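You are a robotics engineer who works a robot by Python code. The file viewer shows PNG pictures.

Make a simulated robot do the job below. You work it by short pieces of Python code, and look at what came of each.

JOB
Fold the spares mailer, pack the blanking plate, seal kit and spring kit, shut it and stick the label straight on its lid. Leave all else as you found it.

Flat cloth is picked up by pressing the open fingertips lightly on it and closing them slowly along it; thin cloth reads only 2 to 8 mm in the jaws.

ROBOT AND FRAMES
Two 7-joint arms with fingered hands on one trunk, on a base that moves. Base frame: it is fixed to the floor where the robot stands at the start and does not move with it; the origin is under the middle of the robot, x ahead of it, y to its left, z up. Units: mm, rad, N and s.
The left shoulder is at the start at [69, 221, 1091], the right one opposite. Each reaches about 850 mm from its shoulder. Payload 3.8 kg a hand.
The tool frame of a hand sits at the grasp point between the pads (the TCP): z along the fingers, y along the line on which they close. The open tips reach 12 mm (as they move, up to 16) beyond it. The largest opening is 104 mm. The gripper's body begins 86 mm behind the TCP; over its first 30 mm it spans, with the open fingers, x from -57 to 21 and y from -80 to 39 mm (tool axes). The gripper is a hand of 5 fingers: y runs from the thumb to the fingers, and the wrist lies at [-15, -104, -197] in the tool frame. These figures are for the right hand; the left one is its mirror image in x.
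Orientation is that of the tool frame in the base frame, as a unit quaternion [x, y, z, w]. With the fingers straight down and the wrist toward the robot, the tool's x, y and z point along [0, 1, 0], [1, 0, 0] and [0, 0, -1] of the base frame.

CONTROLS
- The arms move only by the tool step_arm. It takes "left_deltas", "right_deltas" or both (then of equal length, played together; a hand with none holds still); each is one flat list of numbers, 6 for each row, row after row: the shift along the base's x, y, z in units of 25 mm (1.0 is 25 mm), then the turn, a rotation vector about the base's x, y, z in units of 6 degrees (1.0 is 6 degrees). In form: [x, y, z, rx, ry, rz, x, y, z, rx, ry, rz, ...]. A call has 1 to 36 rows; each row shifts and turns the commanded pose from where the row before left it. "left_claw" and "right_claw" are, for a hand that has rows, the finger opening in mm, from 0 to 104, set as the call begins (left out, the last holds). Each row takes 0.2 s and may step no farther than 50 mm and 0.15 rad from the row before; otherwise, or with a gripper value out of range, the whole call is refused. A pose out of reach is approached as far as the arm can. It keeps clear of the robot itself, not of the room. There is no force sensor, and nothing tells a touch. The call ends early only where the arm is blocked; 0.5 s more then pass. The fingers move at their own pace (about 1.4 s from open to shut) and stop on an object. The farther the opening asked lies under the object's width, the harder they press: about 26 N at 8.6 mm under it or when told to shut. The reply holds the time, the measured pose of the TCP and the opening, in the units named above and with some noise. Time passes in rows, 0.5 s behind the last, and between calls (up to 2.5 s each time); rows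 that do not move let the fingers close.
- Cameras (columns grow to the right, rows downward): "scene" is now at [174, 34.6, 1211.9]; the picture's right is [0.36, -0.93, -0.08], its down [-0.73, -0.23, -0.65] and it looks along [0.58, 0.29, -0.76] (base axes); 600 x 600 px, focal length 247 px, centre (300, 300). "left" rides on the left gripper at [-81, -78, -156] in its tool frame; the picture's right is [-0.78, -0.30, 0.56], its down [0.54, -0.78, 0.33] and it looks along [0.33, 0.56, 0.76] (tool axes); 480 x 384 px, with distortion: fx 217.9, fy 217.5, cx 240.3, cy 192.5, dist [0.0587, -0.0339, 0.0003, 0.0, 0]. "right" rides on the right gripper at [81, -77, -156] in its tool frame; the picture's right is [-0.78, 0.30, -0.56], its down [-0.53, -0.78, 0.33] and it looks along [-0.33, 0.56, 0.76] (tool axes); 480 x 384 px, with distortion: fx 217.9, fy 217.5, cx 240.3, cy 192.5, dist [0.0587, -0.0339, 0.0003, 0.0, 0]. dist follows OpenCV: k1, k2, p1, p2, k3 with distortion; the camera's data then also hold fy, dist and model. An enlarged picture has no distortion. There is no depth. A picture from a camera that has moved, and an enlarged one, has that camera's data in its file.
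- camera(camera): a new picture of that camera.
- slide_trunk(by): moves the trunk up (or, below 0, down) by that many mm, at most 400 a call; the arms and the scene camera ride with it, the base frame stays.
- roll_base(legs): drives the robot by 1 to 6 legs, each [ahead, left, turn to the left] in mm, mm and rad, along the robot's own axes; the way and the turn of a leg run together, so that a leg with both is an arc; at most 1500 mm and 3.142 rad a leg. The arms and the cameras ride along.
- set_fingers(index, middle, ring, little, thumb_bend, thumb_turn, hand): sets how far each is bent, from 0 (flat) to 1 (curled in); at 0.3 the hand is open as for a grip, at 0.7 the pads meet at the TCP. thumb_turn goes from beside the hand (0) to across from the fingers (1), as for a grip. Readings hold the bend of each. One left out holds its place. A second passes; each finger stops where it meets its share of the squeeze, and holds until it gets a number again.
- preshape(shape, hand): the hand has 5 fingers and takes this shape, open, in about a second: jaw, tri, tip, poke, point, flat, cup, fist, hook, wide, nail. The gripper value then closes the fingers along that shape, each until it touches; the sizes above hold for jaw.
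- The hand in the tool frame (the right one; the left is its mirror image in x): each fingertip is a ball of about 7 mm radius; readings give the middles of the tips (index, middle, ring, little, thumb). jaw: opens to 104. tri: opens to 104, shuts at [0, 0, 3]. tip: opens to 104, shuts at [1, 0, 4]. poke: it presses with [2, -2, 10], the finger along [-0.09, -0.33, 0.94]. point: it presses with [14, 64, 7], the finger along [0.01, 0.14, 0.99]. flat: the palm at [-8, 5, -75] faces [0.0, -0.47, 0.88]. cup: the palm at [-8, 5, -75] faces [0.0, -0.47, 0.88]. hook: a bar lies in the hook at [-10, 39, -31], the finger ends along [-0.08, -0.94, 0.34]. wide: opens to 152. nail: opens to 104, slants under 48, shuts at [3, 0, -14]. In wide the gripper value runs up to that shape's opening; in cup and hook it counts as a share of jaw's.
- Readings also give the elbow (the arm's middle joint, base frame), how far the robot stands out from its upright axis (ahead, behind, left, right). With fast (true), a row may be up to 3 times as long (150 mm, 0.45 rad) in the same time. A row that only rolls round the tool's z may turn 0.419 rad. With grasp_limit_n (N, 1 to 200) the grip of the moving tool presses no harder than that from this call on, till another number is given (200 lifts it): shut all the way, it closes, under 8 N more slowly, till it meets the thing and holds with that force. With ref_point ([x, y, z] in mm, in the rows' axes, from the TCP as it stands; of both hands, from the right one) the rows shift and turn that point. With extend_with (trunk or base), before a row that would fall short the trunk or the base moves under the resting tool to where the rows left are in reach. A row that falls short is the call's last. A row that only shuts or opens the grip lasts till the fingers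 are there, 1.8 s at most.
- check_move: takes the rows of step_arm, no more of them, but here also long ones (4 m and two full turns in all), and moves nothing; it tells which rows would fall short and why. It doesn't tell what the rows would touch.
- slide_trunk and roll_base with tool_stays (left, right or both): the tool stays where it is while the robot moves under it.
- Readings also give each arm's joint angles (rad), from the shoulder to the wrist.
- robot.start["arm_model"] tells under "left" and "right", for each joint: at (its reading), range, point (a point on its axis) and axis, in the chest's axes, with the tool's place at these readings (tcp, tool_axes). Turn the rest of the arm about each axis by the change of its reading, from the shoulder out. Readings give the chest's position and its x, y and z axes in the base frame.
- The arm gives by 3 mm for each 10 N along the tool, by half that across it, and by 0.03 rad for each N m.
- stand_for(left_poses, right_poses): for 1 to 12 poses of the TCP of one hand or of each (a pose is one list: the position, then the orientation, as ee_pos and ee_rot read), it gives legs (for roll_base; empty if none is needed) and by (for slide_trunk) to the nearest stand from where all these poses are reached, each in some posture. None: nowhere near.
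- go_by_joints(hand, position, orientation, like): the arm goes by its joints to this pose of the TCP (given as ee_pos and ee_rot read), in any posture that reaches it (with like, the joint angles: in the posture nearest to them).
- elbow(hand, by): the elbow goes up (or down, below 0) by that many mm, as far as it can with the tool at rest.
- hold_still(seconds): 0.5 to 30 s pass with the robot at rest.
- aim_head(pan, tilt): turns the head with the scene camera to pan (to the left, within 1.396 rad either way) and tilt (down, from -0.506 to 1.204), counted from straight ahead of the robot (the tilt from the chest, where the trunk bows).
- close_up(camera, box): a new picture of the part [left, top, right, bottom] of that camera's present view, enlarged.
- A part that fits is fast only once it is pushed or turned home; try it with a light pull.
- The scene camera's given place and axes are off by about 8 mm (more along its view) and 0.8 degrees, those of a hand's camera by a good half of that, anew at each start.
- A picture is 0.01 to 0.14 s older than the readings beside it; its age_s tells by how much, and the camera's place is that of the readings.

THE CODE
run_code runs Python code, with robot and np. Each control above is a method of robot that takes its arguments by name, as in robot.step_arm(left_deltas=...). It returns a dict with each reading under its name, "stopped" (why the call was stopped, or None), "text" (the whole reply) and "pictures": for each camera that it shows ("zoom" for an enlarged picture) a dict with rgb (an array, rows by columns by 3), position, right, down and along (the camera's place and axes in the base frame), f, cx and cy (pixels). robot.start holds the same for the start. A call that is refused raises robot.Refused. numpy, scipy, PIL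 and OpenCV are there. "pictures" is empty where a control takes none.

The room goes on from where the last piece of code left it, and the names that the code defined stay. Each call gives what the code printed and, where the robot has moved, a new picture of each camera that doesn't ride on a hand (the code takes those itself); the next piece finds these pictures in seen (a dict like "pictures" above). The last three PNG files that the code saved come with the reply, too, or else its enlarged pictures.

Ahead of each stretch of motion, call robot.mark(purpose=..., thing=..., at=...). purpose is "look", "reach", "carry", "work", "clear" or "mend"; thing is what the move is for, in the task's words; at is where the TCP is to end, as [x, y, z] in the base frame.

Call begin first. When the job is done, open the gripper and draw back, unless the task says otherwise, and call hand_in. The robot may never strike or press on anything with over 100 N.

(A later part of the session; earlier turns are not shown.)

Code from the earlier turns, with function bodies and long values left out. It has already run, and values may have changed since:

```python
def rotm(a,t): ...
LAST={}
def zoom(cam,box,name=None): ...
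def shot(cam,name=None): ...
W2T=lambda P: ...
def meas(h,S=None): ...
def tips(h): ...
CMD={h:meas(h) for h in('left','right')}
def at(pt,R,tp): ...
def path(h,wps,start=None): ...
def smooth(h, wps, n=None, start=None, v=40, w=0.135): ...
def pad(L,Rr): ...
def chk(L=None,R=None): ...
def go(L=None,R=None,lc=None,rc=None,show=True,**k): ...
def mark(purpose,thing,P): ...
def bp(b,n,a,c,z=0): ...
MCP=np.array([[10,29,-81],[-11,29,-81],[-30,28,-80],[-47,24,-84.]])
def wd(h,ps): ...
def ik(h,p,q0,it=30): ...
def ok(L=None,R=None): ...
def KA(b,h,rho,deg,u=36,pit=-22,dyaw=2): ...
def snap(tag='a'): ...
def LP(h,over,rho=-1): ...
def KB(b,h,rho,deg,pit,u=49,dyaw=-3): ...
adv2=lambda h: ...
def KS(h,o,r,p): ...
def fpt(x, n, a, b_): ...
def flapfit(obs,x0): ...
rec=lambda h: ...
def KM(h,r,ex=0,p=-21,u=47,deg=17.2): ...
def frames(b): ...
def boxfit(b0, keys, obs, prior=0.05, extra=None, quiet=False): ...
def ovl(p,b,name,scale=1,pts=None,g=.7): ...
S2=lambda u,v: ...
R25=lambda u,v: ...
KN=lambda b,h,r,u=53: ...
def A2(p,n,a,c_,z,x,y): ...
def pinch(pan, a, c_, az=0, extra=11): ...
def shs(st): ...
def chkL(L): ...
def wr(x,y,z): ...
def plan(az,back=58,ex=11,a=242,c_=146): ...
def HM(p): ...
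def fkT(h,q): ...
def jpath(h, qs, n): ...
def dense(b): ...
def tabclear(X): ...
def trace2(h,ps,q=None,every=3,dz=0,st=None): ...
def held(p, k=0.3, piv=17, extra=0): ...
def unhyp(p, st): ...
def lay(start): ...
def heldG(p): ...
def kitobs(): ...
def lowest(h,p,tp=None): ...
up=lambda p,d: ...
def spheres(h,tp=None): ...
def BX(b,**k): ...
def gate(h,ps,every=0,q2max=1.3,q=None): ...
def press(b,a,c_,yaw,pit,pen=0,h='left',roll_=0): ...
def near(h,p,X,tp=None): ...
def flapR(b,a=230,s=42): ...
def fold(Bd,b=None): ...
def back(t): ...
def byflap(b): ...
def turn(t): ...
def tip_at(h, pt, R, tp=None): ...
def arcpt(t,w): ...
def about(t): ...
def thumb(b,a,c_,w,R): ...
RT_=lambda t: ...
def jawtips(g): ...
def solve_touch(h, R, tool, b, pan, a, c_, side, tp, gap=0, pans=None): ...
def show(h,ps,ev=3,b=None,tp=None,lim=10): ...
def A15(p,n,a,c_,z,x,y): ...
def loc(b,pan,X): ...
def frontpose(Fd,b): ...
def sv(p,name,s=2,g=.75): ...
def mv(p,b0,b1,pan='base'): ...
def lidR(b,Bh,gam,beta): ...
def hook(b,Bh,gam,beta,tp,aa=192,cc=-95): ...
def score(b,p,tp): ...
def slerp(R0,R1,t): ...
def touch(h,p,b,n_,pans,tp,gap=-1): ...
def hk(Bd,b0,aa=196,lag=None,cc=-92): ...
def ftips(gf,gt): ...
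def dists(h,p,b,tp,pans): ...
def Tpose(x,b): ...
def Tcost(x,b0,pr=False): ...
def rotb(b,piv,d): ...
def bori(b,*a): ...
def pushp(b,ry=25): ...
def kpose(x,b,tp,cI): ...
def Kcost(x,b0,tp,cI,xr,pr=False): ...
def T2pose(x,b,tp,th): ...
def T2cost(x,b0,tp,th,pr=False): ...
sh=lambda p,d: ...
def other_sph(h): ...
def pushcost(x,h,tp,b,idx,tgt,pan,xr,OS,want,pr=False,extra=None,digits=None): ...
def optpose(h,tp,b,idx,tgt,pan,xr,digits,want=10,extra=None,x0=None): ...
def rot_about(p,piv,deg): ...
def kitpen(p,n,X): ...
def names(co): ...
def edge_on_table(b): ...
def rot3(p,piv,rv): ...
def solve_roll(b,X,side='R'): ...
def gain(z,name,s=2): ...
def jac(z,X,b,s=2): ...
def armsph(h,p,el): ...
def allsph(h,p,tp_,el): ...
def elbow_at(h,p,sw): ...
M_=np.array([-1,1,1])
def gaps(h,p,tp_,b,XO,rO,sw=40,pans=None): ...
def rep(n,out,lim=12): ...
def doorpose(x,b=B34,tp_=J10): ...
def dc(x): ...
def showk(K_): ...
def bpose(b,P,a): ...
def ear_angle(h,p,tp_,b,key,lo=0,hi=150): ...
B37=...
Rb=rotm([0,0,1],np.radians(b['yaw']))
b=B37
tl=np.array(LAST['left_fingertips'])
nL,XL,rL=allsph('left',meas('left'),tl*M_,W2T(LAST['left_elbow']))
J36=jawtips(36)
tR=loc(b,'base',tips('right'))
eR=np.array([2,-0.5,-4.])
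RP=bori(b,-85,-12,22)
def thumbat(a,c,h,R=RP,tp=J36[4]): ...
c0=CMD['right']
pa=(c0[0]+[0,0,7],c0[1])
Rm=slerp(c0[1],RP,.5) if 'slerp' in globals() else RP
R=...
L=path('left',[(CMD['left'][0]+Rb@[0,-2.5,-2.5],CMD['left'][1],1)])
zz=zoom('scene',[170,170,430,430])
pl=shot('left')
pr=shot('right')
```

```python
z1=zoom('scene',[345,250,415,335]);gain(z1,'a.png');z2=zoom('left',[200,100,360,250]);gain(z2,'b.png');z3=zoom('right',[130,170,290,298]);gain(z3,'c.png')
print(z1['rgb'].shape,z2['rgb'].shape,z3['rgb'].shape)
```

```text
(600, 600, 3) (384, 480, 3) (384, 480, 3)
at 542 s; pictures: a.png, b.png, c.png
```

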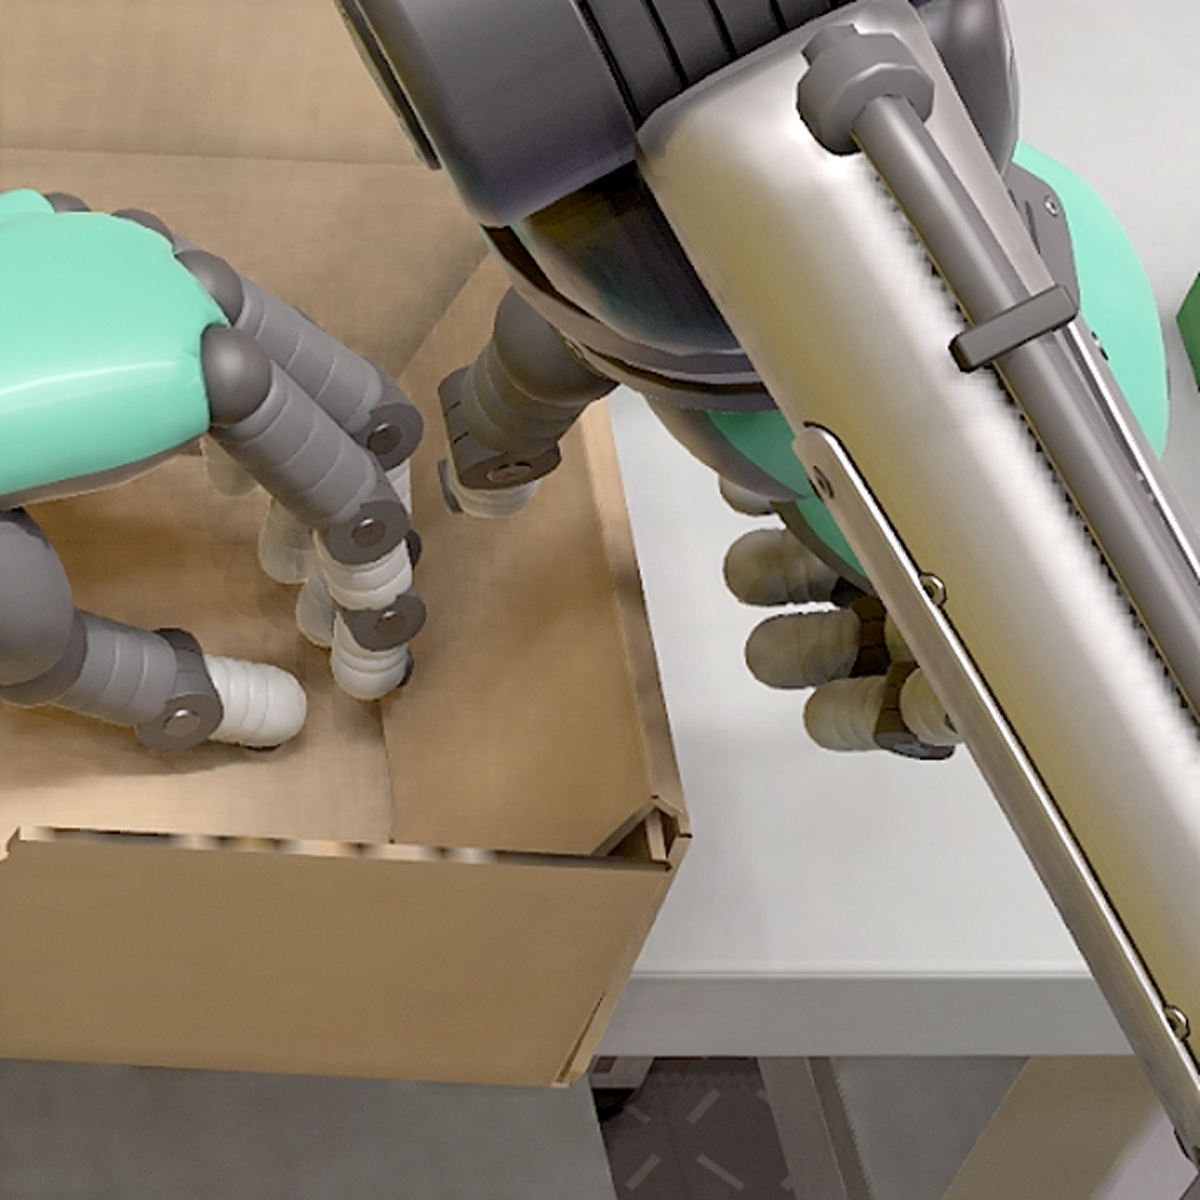

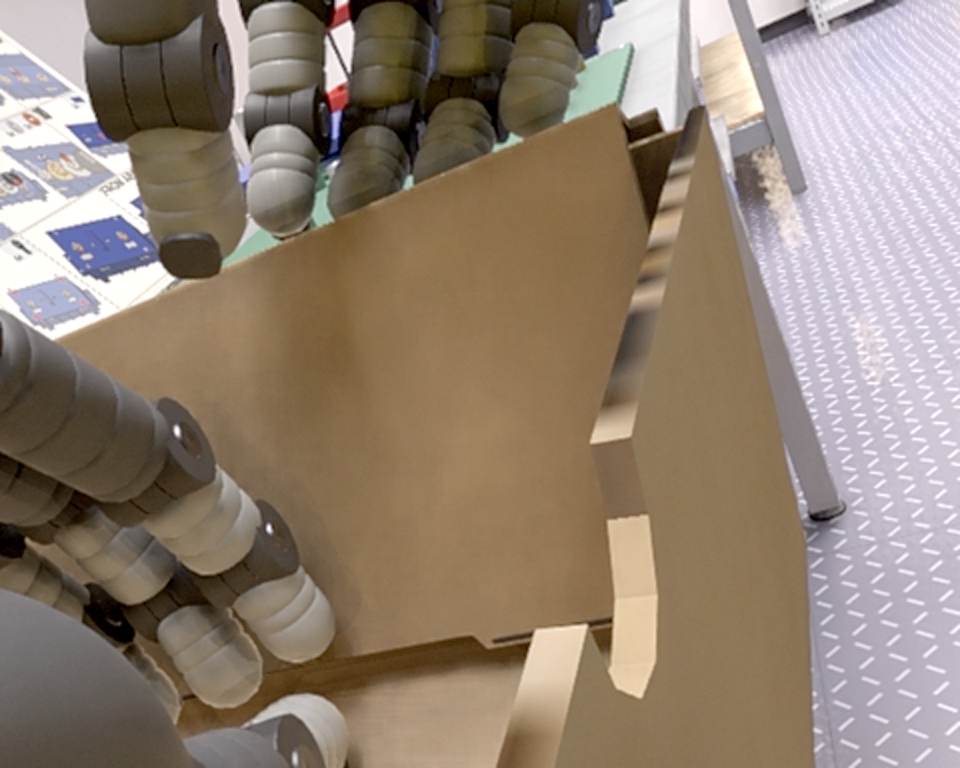

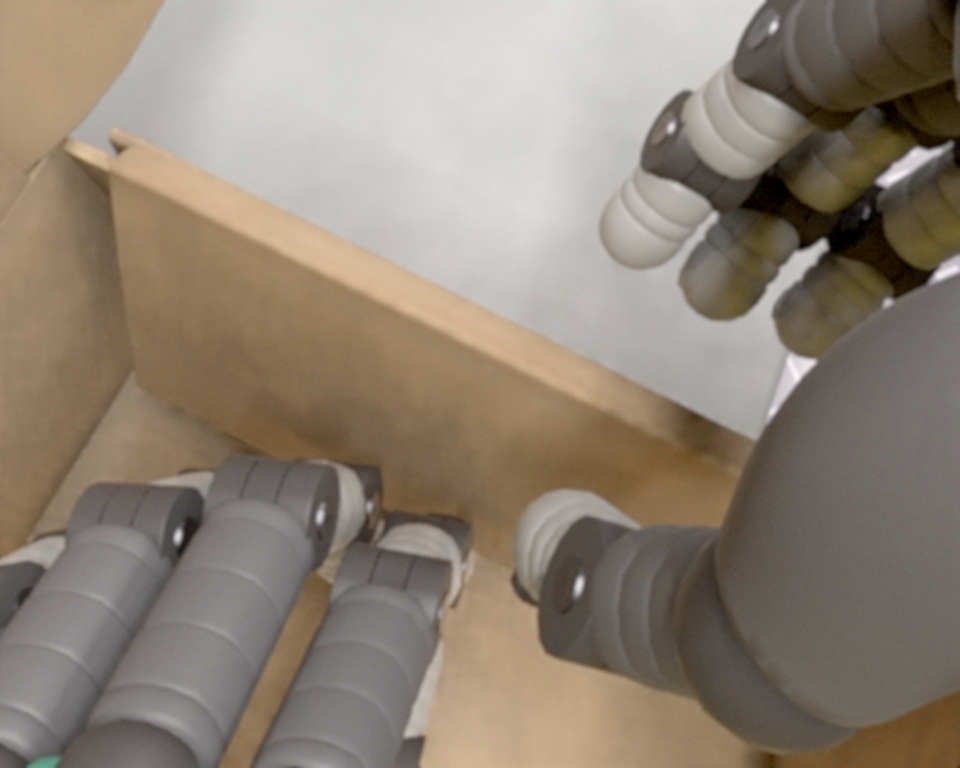

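```python
o=[]
A2(zz,'lid',299,107.5,0,568,160);A2(zz,'dR',268,-173.5,0,1113,258);A2(zz,'dL',268,173.5,0,444,213)
A2(zz,'F',-151,115.5,0,528,630);A2(zz,'iL',-70,274,0,260,677);A2(zz,'B',151,115.5,0,556,408);A2(zz,'F',-76,115.5,-1.3,533,703);A2(zz,'eFL',-133,186.5,0,392,654)
A2(pl,'lid',299,-107.5,0,132,112);A2(pl,'dR',268,-173.5,0,292,137);A2(pr,'dR',268,-173.5,0,303,67)
A2(z1,'F',-151,-115.5,-1.3,668,868);A2(z1,'F',-76,-115.5,-1.3,557,1085);A2(z1,'iR',-73,-201,-1.3,655,797);A2(z1,'oR',-77,-194.5,-1.3,690,836)
A2(z2,'iR',-73,-201,-1.3,617,105);A2(z2,'oR',-77,-194.5,0,655,110);A2(z2,'F',-151,-115.5,-1.3,703,107);A2(z2,'iR',-29,-276.5,-1.3,488,648)
A2(z3,'iR',73,-201,-1.3,112,168);A2(z3,'oR',77,-194.5,0,115,130);A2(z3,'B',151,-116,0,68,140);A2(z3,'iR',70,-274,-1.3,135,378)
B38=boxfit(B37,['u','v','yaw','F','B','lid','dL','dR','eFL','oR','sR','iR'],o)
b=B38;ovl(z1,b,'a.png',2);ovl(z2,b,'b.png',2);ovl(z3,b,'c.png',2)
print(loc(b,'base',tips('left')).round(1));print(loc(b,'base',tips('right')).round(1))
print('ridge',loc(b,'base',bp(b,'iR',0,-201,0)),loc(b,'base',bp(b,'sR',0,-201,-1.35)),'outer top',loc(b,'base',bp(b,'oR',0,-194.5,0)),'tab',loc(b,'base',bp(b,'iR',40,-276,0)))
```

```text
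{'u': -54.0, 'v': -49.9, 'yaw': -3.5, 'F': 84.9, 'B': 84.6, 'lid': -3.0, 'dL': -2.3, 'dR': 20.6, 'eFL': -7.2, 'oR': 89.2, 'sR': 53.3, 'iR': 108.4}
res [0.7 0.3 0.1 1.3 0.6 0.2 1.3 0.  2.4 2.2 1.8 0.7 2.1 2.3 5.4 1.  1.9 0.7 3.9 0.6 1.5 0.9 8. ]
[[  1.1 -86.4  22.2]
 [ 17.  -82.4  19.4]
 [ 33.4 -75.2  19.1]
 [ 47.2 -64.7  25.5]
 [ -0.2 -68.3  10.2]]
[[  -5.4 -142.2   84.4]
 [ -21.1 -142.4   77.2]
 [ -37.1 -142.8   75.3]
 [ -55.2 -147.6   80.2]
 [ -14.3  -92.5   92.7]]
ridge [[  -0.  -114.9   79.5]] [[   0.  -115.7   80.5]] outer top [[   0.  -120.1   75.5]] tab [[ 40.  -90.4   8.6]]
at 542 s; pictures: a.png, b.png, c.png
```

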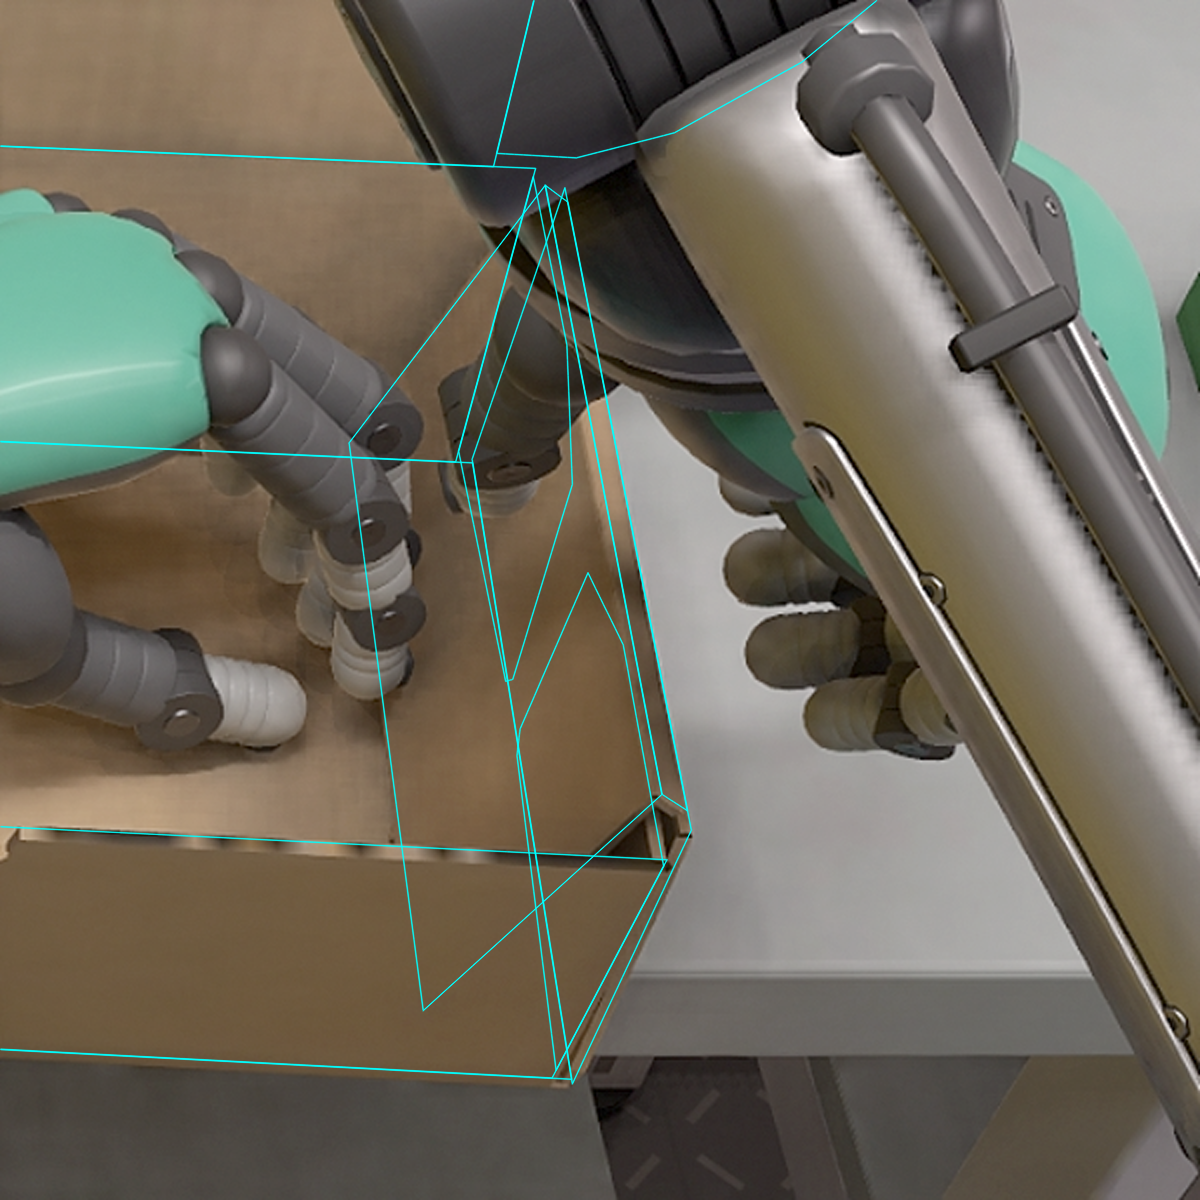

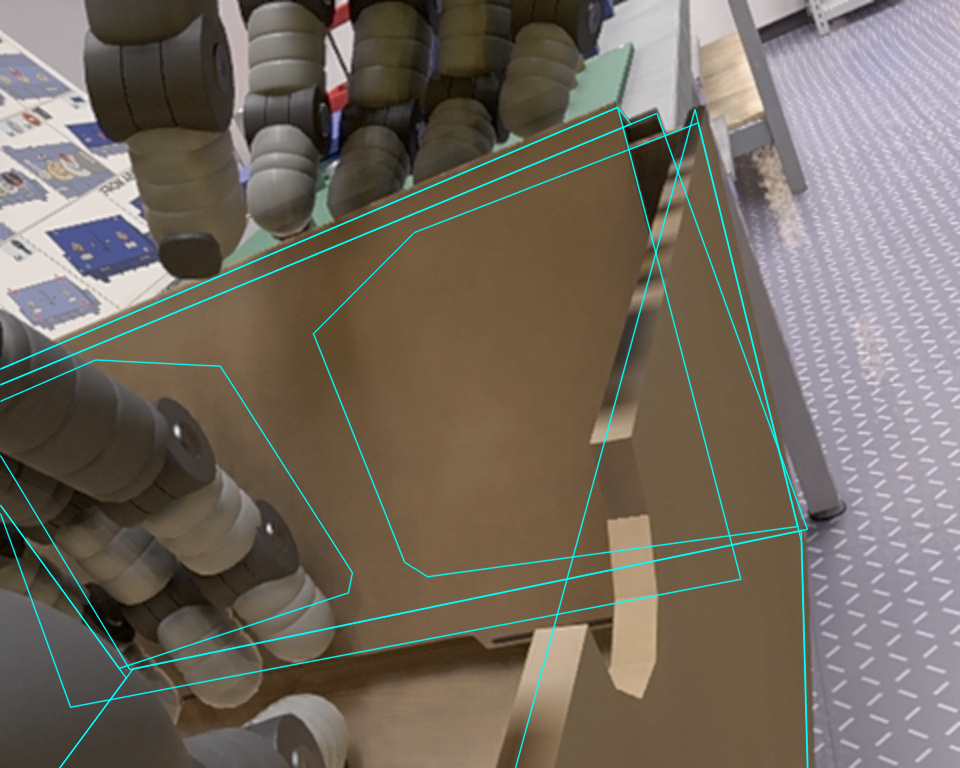

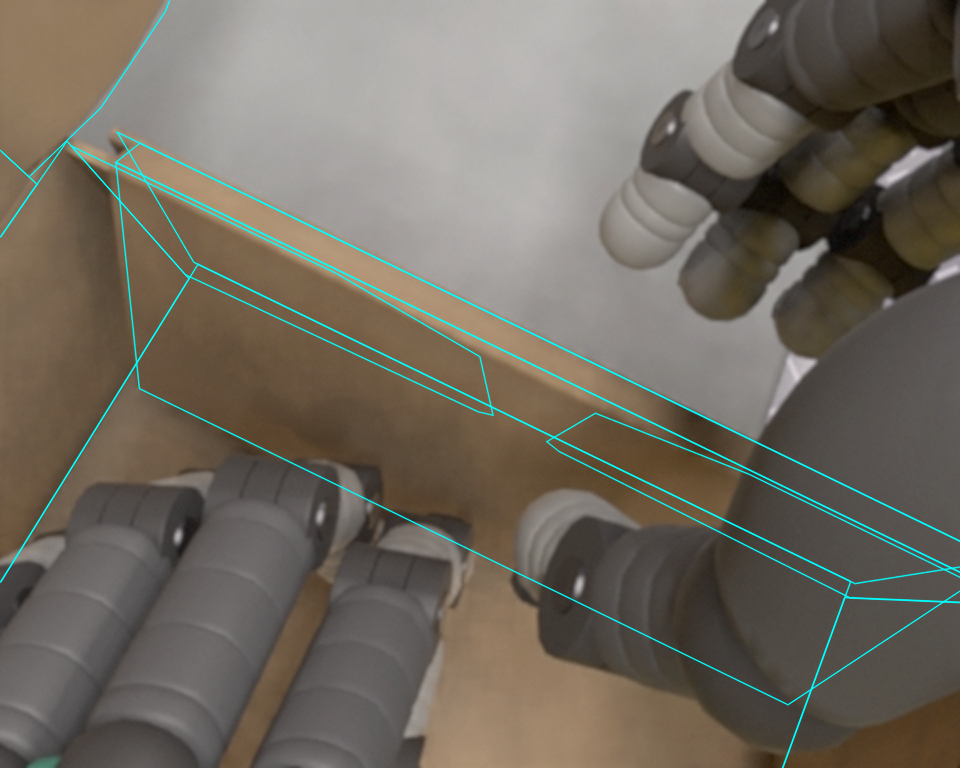

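```python
b=B38;Rb=rotm([0,0,1],np.radians(b['yaw']));RP=bori(b,-85,-12,22)
tr=np.array(LAST['right_fingertips']);eR=np.array([1,-0.5,-4.5])
def thumbat(a,c,h,R=None,tp=None):
    R=RP if R is None else R;tp=tr[4] if tp is None else tp
    p=at(bp(b,'base',a,c,h),R,tp);return (p[0]-eR,R)
cl=CMD['left'];Lp=path('left',[(cl[0]+Rb@[0,-20,0],cl[1],4)]);print(wd('left',[cl]),wd('left',Lp));gate('left',Lp);chk(Lp)
R=path('right',[(*thumbat(-10,-114,94),2),(*thumbat(-10,-114,84),2)]);gate('right',R)
nL,XL,rL=allsph('left',(Lp[-1][0]+[3,-2,6],Lp[-1][1]),tl*M_,W2T(LAST['left_elbow']))
n,out=gaps('right',(R[-1][0]+eR,R[-1][1]),tr,b,XL,rL,sw=40,pans=['F','B','lid','dR','iR','sR','oR']);print(rep(n,out,25))
n,out=gaps('left',(Lp[-1][0]+[3,-2,6],Lp[-1][1]),tl*M_,b,None,None,sw=70,pans=['F','B','lid','dR','dL','eBL','eFL']);print(rep(n,out,25))
```

```text
[613.] [614. 615. 617. 618.]
left end q [ 118.  -11. -216.   45.   53.   81.  118.] bad []
check 4 rows: every row is in reach
left fingertips at the last pose, as now bent (base frame): [[658.0, -203.0, 871.0], [672.0, -194.0, 868.0], [686.0, -184.0, 868.0], [697.0, -169.0, 875.0], [652.0, -186.0, 859.0]]
right end q [  40.   25.  -38.  180.  -18. -188.  195.] bad []
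{'iR': ('thumbtip', -4.1), 'sR': ('thumbtip', -4.1), 'oR': ('thumbtip', 1.7), 'other': ('thumbtip', 10.4)}
{'F': ('arm', 14.1), 'B': ('little', 16.2), 'lid': ('little', 16.4), 'eBL': ('wrist', 4.9), 'eFL': ('arm', 15.6), 'table': ('thumbtip', 3.3)}
at 542 s; pictures: scene
```

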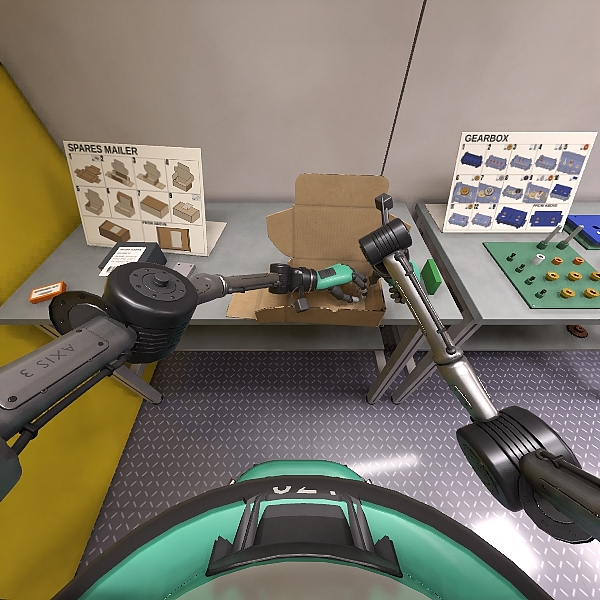

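```python
mark('work','top of the right side wall of the mailer (press down)',R[-1][0])
go(None,R)
print(loc(b,'base',tips('right')).round(1),np.array(LAST['right_fingertips'])[4])
z1=zoom('scene',[345,250,415,335]);gain(z1,'a.png');z2=zoom('left',[200,100,360,250]);gain(z2,'b.png');z3=zoom('right',[130,170,290,298]);gain(z3,'c.png')
```

```text
t 543.0 stopped None
  left [ -55.6 -124.9   19.9] [-68.1  37.7 -15. ] err [ 3.4 -3.9  7.5] grip 10.6 elbow [-302.  218.  290.] q [ 122   -3 -214   56   55   79  115]
  right [ -73.  -188.9   85.4] [-89.  -11.1  22.5] err [ 0.3 -0.4 -1.8] grip 36.4 elbow [-441. -248.  159.] q [  40   24  -38  180  -21 -187  196]
[[  -1.9 -163.6   78. ]
 [ -17.5 -163.7   70.7]
 [ -33.5 -163.9   68.7]
 [ -51.7 -168.5   73.5]
 [ -10.3 -114.7   86.3]] [  1.  -25.2   3.1]
at 543 s; pictures: scene, a.png, b.png, c.png
```

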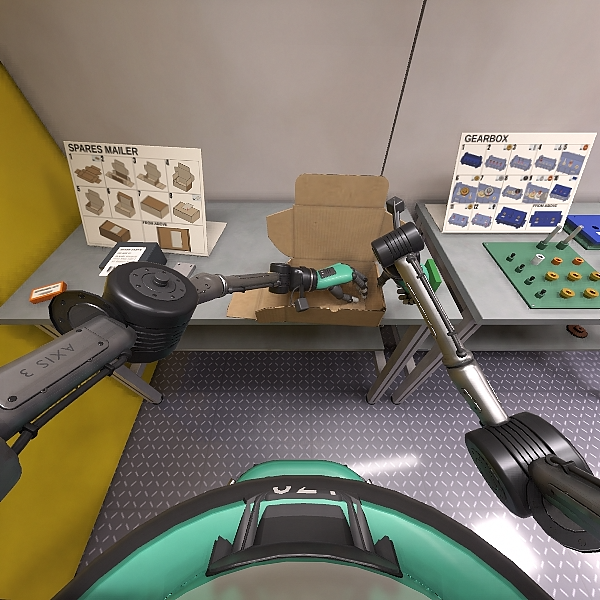

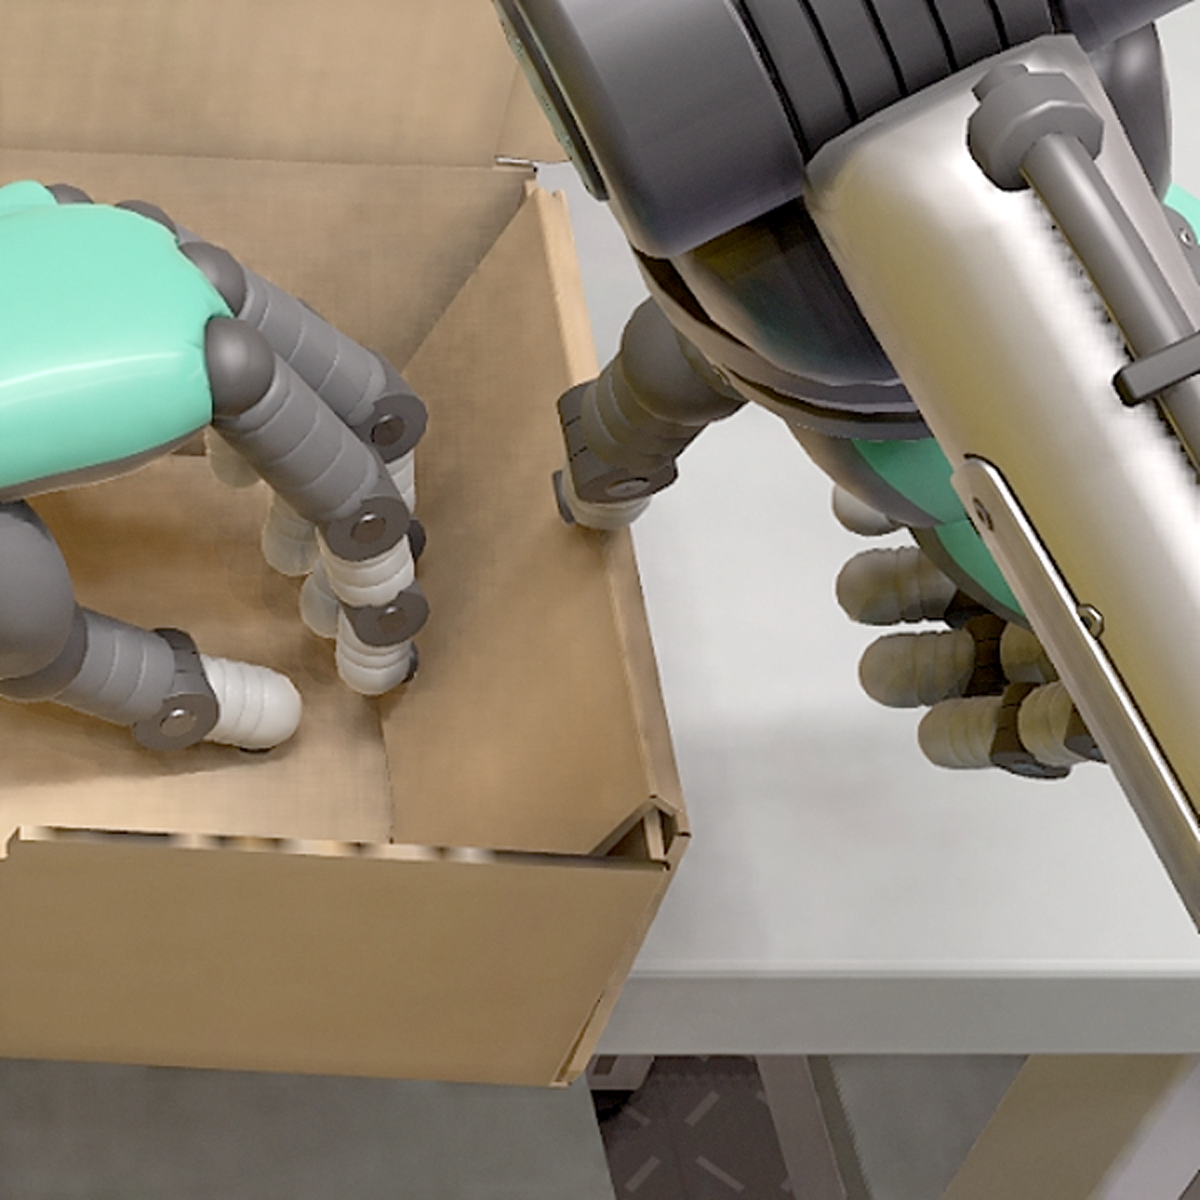

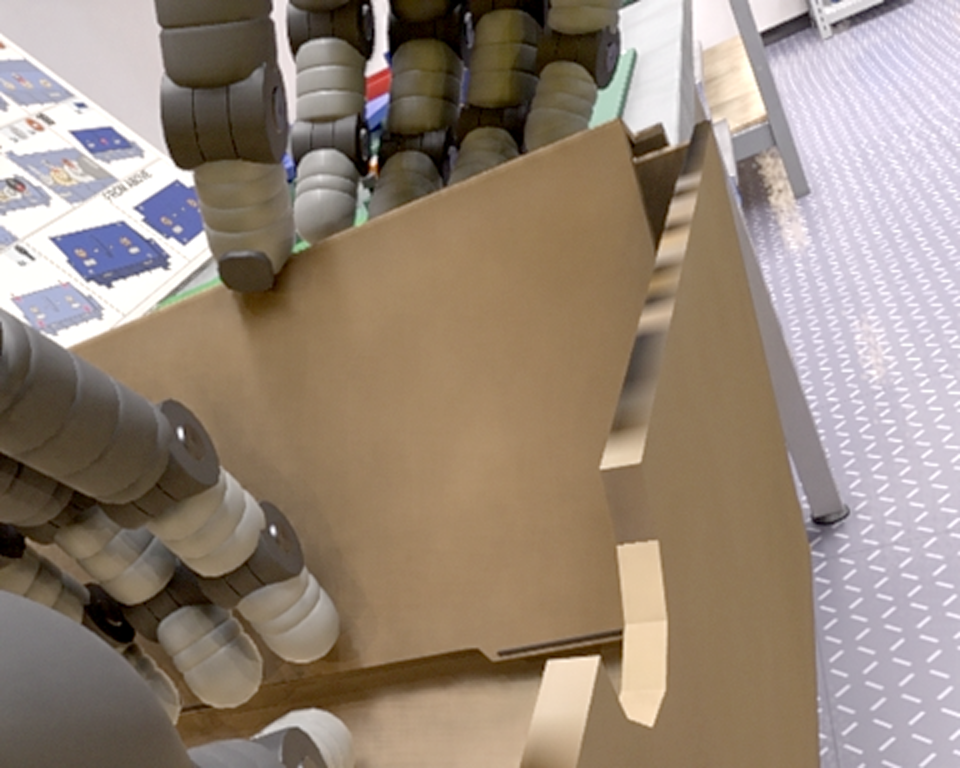

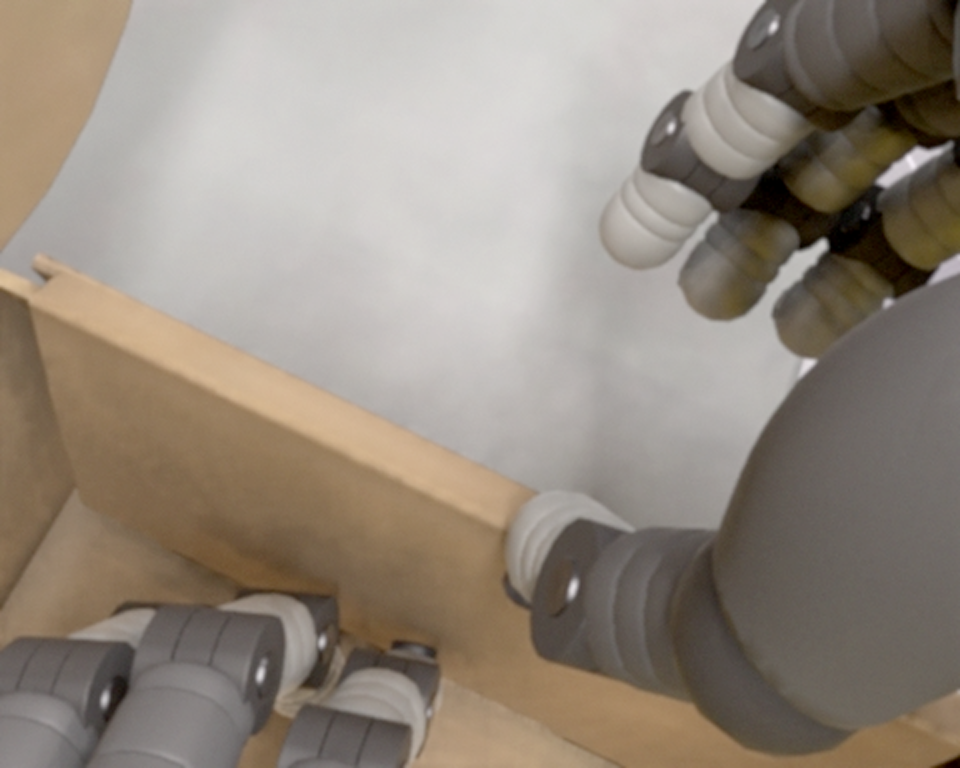

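```python
cl=CMD['left'];cr=CMD['right']
L=path('left',[(cl[0],cl[1],1),(cl[0]+Rb@[0,-20,1.5],cl[1],5)])
R=path('right',[(cr[0]+[0,0,-3],cr[1],1)])
mark('work','right inner wall of the mailer (press out against the ears)',L[-1][0])
go(L,R)
print(loc(b,'base',tips('left')).round(1));print(loc(b,'base',tips('right')).round(1),np.array(LAST['right_fingertips'])[4])
z1=zoom('scene',[345,250,415,335]);gain(z1,'a.png');z2=zoom('left',[200,100,360,250]);gain(z2,'b.png');z3=zoom('right',[130,170,290,298]);gain(z3,'c.png')
```

```text
t 545.5 stopped None
  left [ -55.3 -143.7   22.3] [-68.2  37.3 -14.9] err [ 5.  -2.7  8.4] grip 9.9 elbow [-312.  202.  283.] q [ 117   -8 -201   49   38   78  122]
  right [ -70.6 -189.4   79.8] [-89.1 -10.9  22.2] err [ 2.7 -0.9 -4.4] grip 35.0 elbow [-440. -247.  160.] q [  40   24  -38  178  -21 -186  196]
[[   2.9 -106.6   25.8]
 [  18.8 -102.6   23.1]
 [  35.3  -95.2   22.9]
 [  49.   -84.8   29.4]
 [   1.   -85.9   10. ]]
[[   0.5 -164.    72.4]
 [ -15.2 -164.1   65.3]
 [ -31.2 -164.3   63.3]
 [ -49.3 -168.9   68.2]
 [  -9.6 -114.3   80.1]] [ -0.8 -25.9   3.1]
at 546 s; pictures: scene, a.png, b.png, c.png
```

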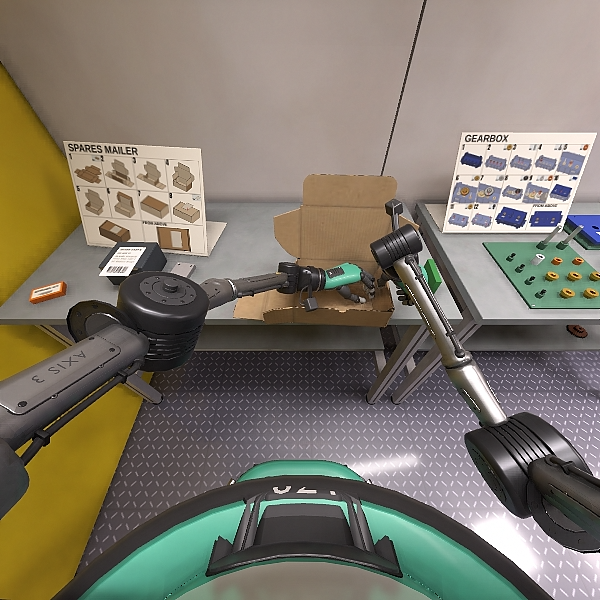

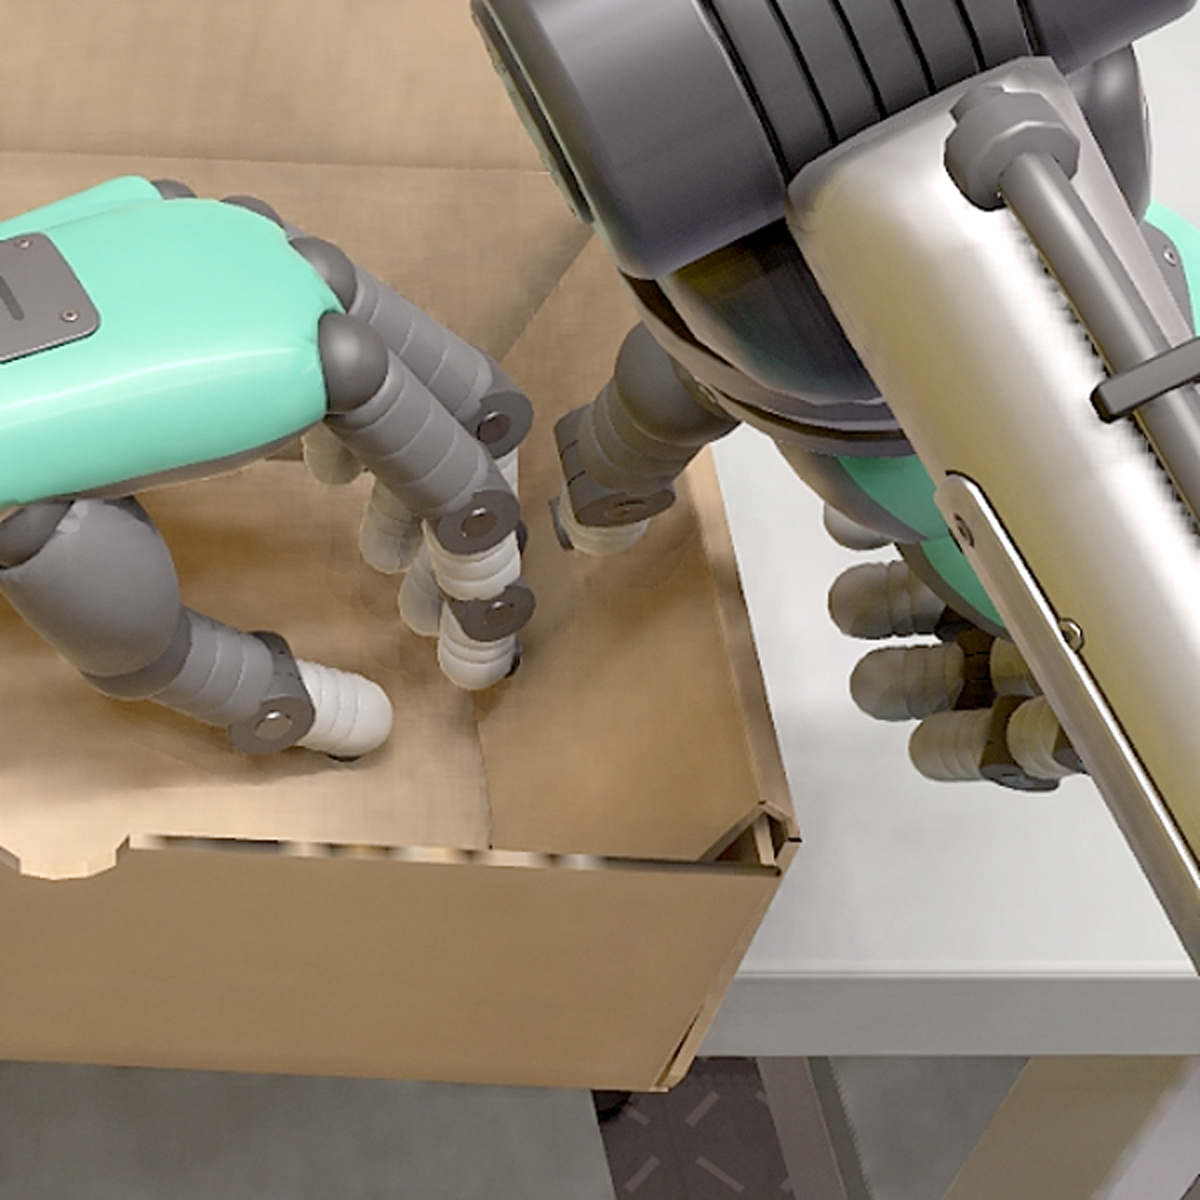

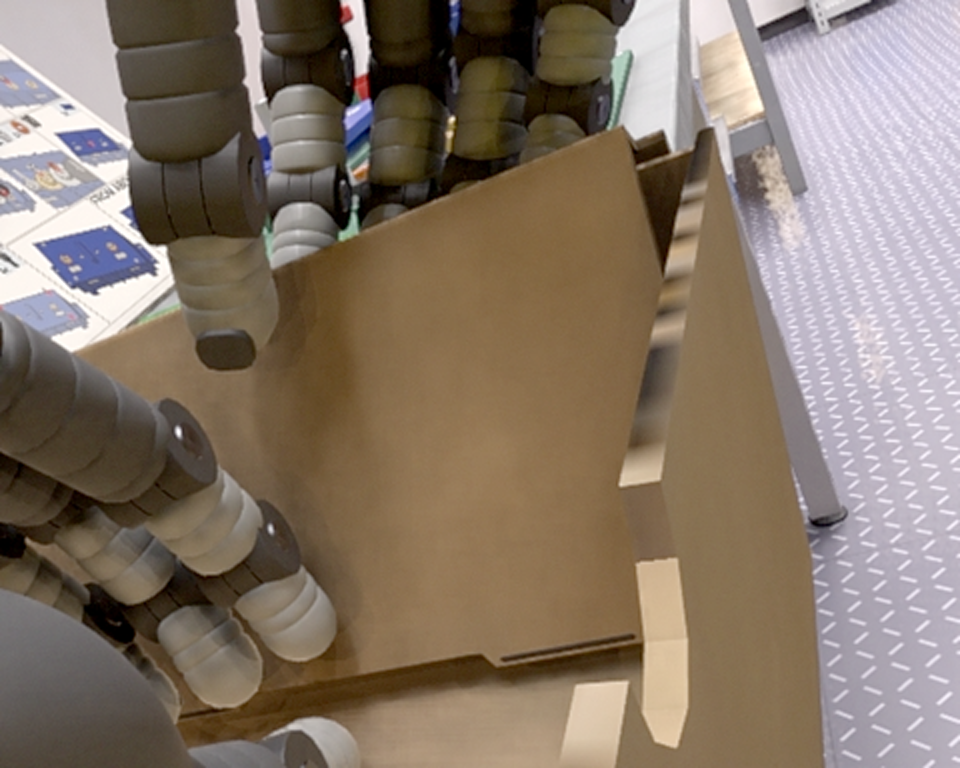

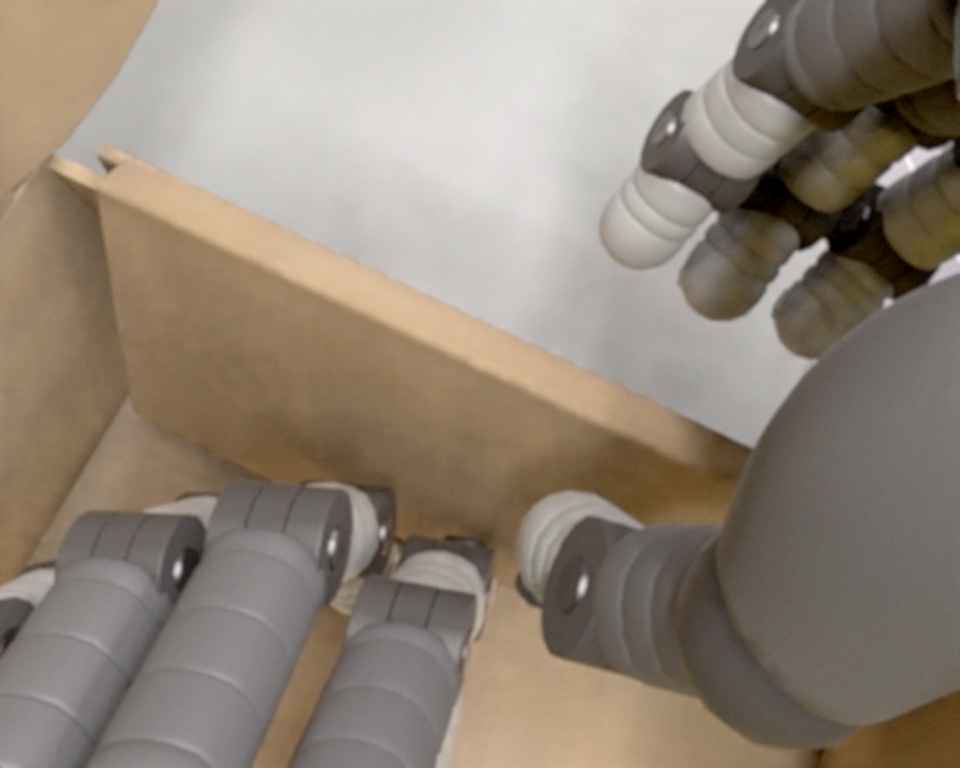

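```python
zz=zoom('scene',[170,170,430,430]);pl=shot('left');pr=shot('right')
o=[]
A2(z1,'F',-151,-115.5,-1.3,778,875);A2(z1,'F',-76,-115.5,-1.3,655,1090);A2(z1,'iR',-73,-201,-1.3,762,802);A2(z1,'oR',-77,-194.5,-1.3,800,842)
A2(z2,'iR',-73,-201,-1.3,623,128);A2(z2,'oR',-77,-194.5,0,660,132);A2(z2,'F',-151,-115.5,-1.3,712,128);A2(z2,'iR',-29,-276.5,-1.3,497,666)
A2(z3,'iR',73,-201,-1.3,100,190);A2(z3,'oR',77,-194.5,0,105,148);A2(z3,'B',151,-116,0,55,157)
B39=boxfit(dict(B38,v=-69),['u','v','yaw','F','B','oR','sR','iR'],o,prior=.1)
b=B39;ovl(zz,b,'a.png',2);sv(pl,'b.png',2)
print(loc(b,'base',tips('left')).round(1));print(loc(b,'base',tips('right')).round(1));print(MCP)
J0=np.array([[6,8,4],[-11,8,4],[-27,9,0],[-42,11,-12],[0,-9,3.]])
b2=dict(b,oR=90,sR=62,iR=118)
for ang in [(-88,0,25),(-88,0,18),(-88,8,22),(-88,-8,22),(-80,0,20)]:
  for a_ in (-20,0,15):
    p=bpose(b2,(a_,-115.5,22),ang)
    n,out=gaps('right',p,J0,b2,None,None,sw=40,pans=['F','B','lid','dR','sR'])
    q,e,el=ik('right',p,LAST['right_joint angles'])
    print(ang,a_,rep(n,out,15),np.round(q*100),round(e,3))
```

```text
{'u': -56.6, 'v': -66.6, 'yaw': -3.1, 'F': 84.8, 'B': 84.7, 'oR': 89.4, 'sR': 55.0, 'iR': 106.2}
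res [0.5 2.4 0.3 3.7 1.1 0.8 1.3 0.3 0.5 0.7 0.5]
[[  3.9 -89.8  25.8]
 [ 19.8 -85.9  23.1]
 [ 36.3 -78.7  22.9]
 [ 50.1 -68.4  29.4]
 [  2.1 -69.1  10. ]]
[[   1.  -147.2   72.4]
 [ -14.6 -147.2   65.3]
 [ -30.7 -147.3   63.3]
 [ -48.8 -151.8   68.2]
 [  -8.7  -97.5   80.1]]
[[ 10.  29. -81.]
 [-11.  29. -81.]
 [-30.  28. -80.]
 [-47.  24. -84.]]
(-88, 0, 25) -20 {'F': ('palm', 5.2), 'sR': ('palm', 6.0), 'table': ('ringtip', 4.8)} [  34.   23.  -55.  166.  -42. -179.  213.] 0.0
(-88, 0, 25) 0 {'F': ('palm', 0.9), 'sR': ('palm', -0.0), 'table': ('ringtip', 4.8)} [  40.   21.  -55.  158.  -41. -176.  213.] 0.0
(-88, 0, 25) 15 {'F': ('palm', 8.3), 'sR': ('palm', -1.7), 'table': ('ringtip', 4.8)} [  45.   20.  -55.  151.  -40. -174.  213.] 0.0
(-88, 0, 18) -20 {'F': ('littletip', 10.7), 'sR': ('thenar', 7.5), 'table': ('ringtip', 7.9)} [  41.   20.  -54.  159.  -37. -186.  204.] 0.0
(-88, 0, 18) 0 {'F': ('palm', 11.9), 'sR': ('palm', 6.5), 'table': ('ringtip', 7.9)} [  47.   18.  -53.  150.  -36. -183.  204.] 0.0
(-88, 0, 18) 15 {'sR': ('palm', 6.5), 'table': ('ringtip', 7.9)} [  51.   17.  -53.  143.  -35. -181.  204.] 0.0
(-88, 8, 22) -20 {'F': ('palm', 6.4), 'sR': ('palm', 4.2), 'table': ('ringtip', 7.4)} [  41.   20.  -63.  156.  -50. -186.  210.] 0.0
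(-88, 8, 22) 0 {'F': ('palm', 3.7), 'sR': ('palm', -0.2), 'table': ('ringtip', 7.4)} [  46.   18.  -63.  148.  -48. -183.  210.] 0.0
(-88, 8, 22) 15 {'F': ('palm', 12.4), 'sR': ('palm', -0.6), 'table': ('ringtip', 7.4)} [  51.   17.  -63.  141.  -47. -180.  210.] 0.0
(-88, -8, 22) -20 {'F': ('littletip', 10.0), 'sR': ('thenar', -0.4), 'table': ('ringtip', 4.9)} [  33.   23.  -45.  169.  -29. -178.  207.] 0.0
(-88, -8, 22) 0 {'F': ('palm', 9.5), 'sR': ('thenar', -0.4), 'table': ('ringtip', 4.9)} [  39.   21.  -45.  161.  -28. -175.  207.] 0.0
(-88, -8, 22) 15 {'sR': ('thenar', -0.4), 'table': ('ringtip', 4.9)} [  44.   20.  -45.  154.  -27. -173.  207.] 0.0
(-80, 0, 20) -20 {'F': ('palm', 13.3), 'sR': ('thenar', 4.4), 'table': ('ringtip', 7.0)} [  36.   28.  -55.  169.  -33. -177.  198.] 0.0
(-80, 0, 20) 0 {'F': ('palm', 13.0), 'sR': ('thenar', 4.4), 'table': ('ringtip', 7.0)} [  41.   26.  -55.  160.  -32. -174.  198.] 0.0
(-80, 0, 20) 15 {'sR': ('thenar', 4.4), 'table': ('ringtip', 7.0)} [  46.   24.  -55.  154.  -31. -172.  197.] 0.0
at 546 s; pictures: a.png, b.png
```

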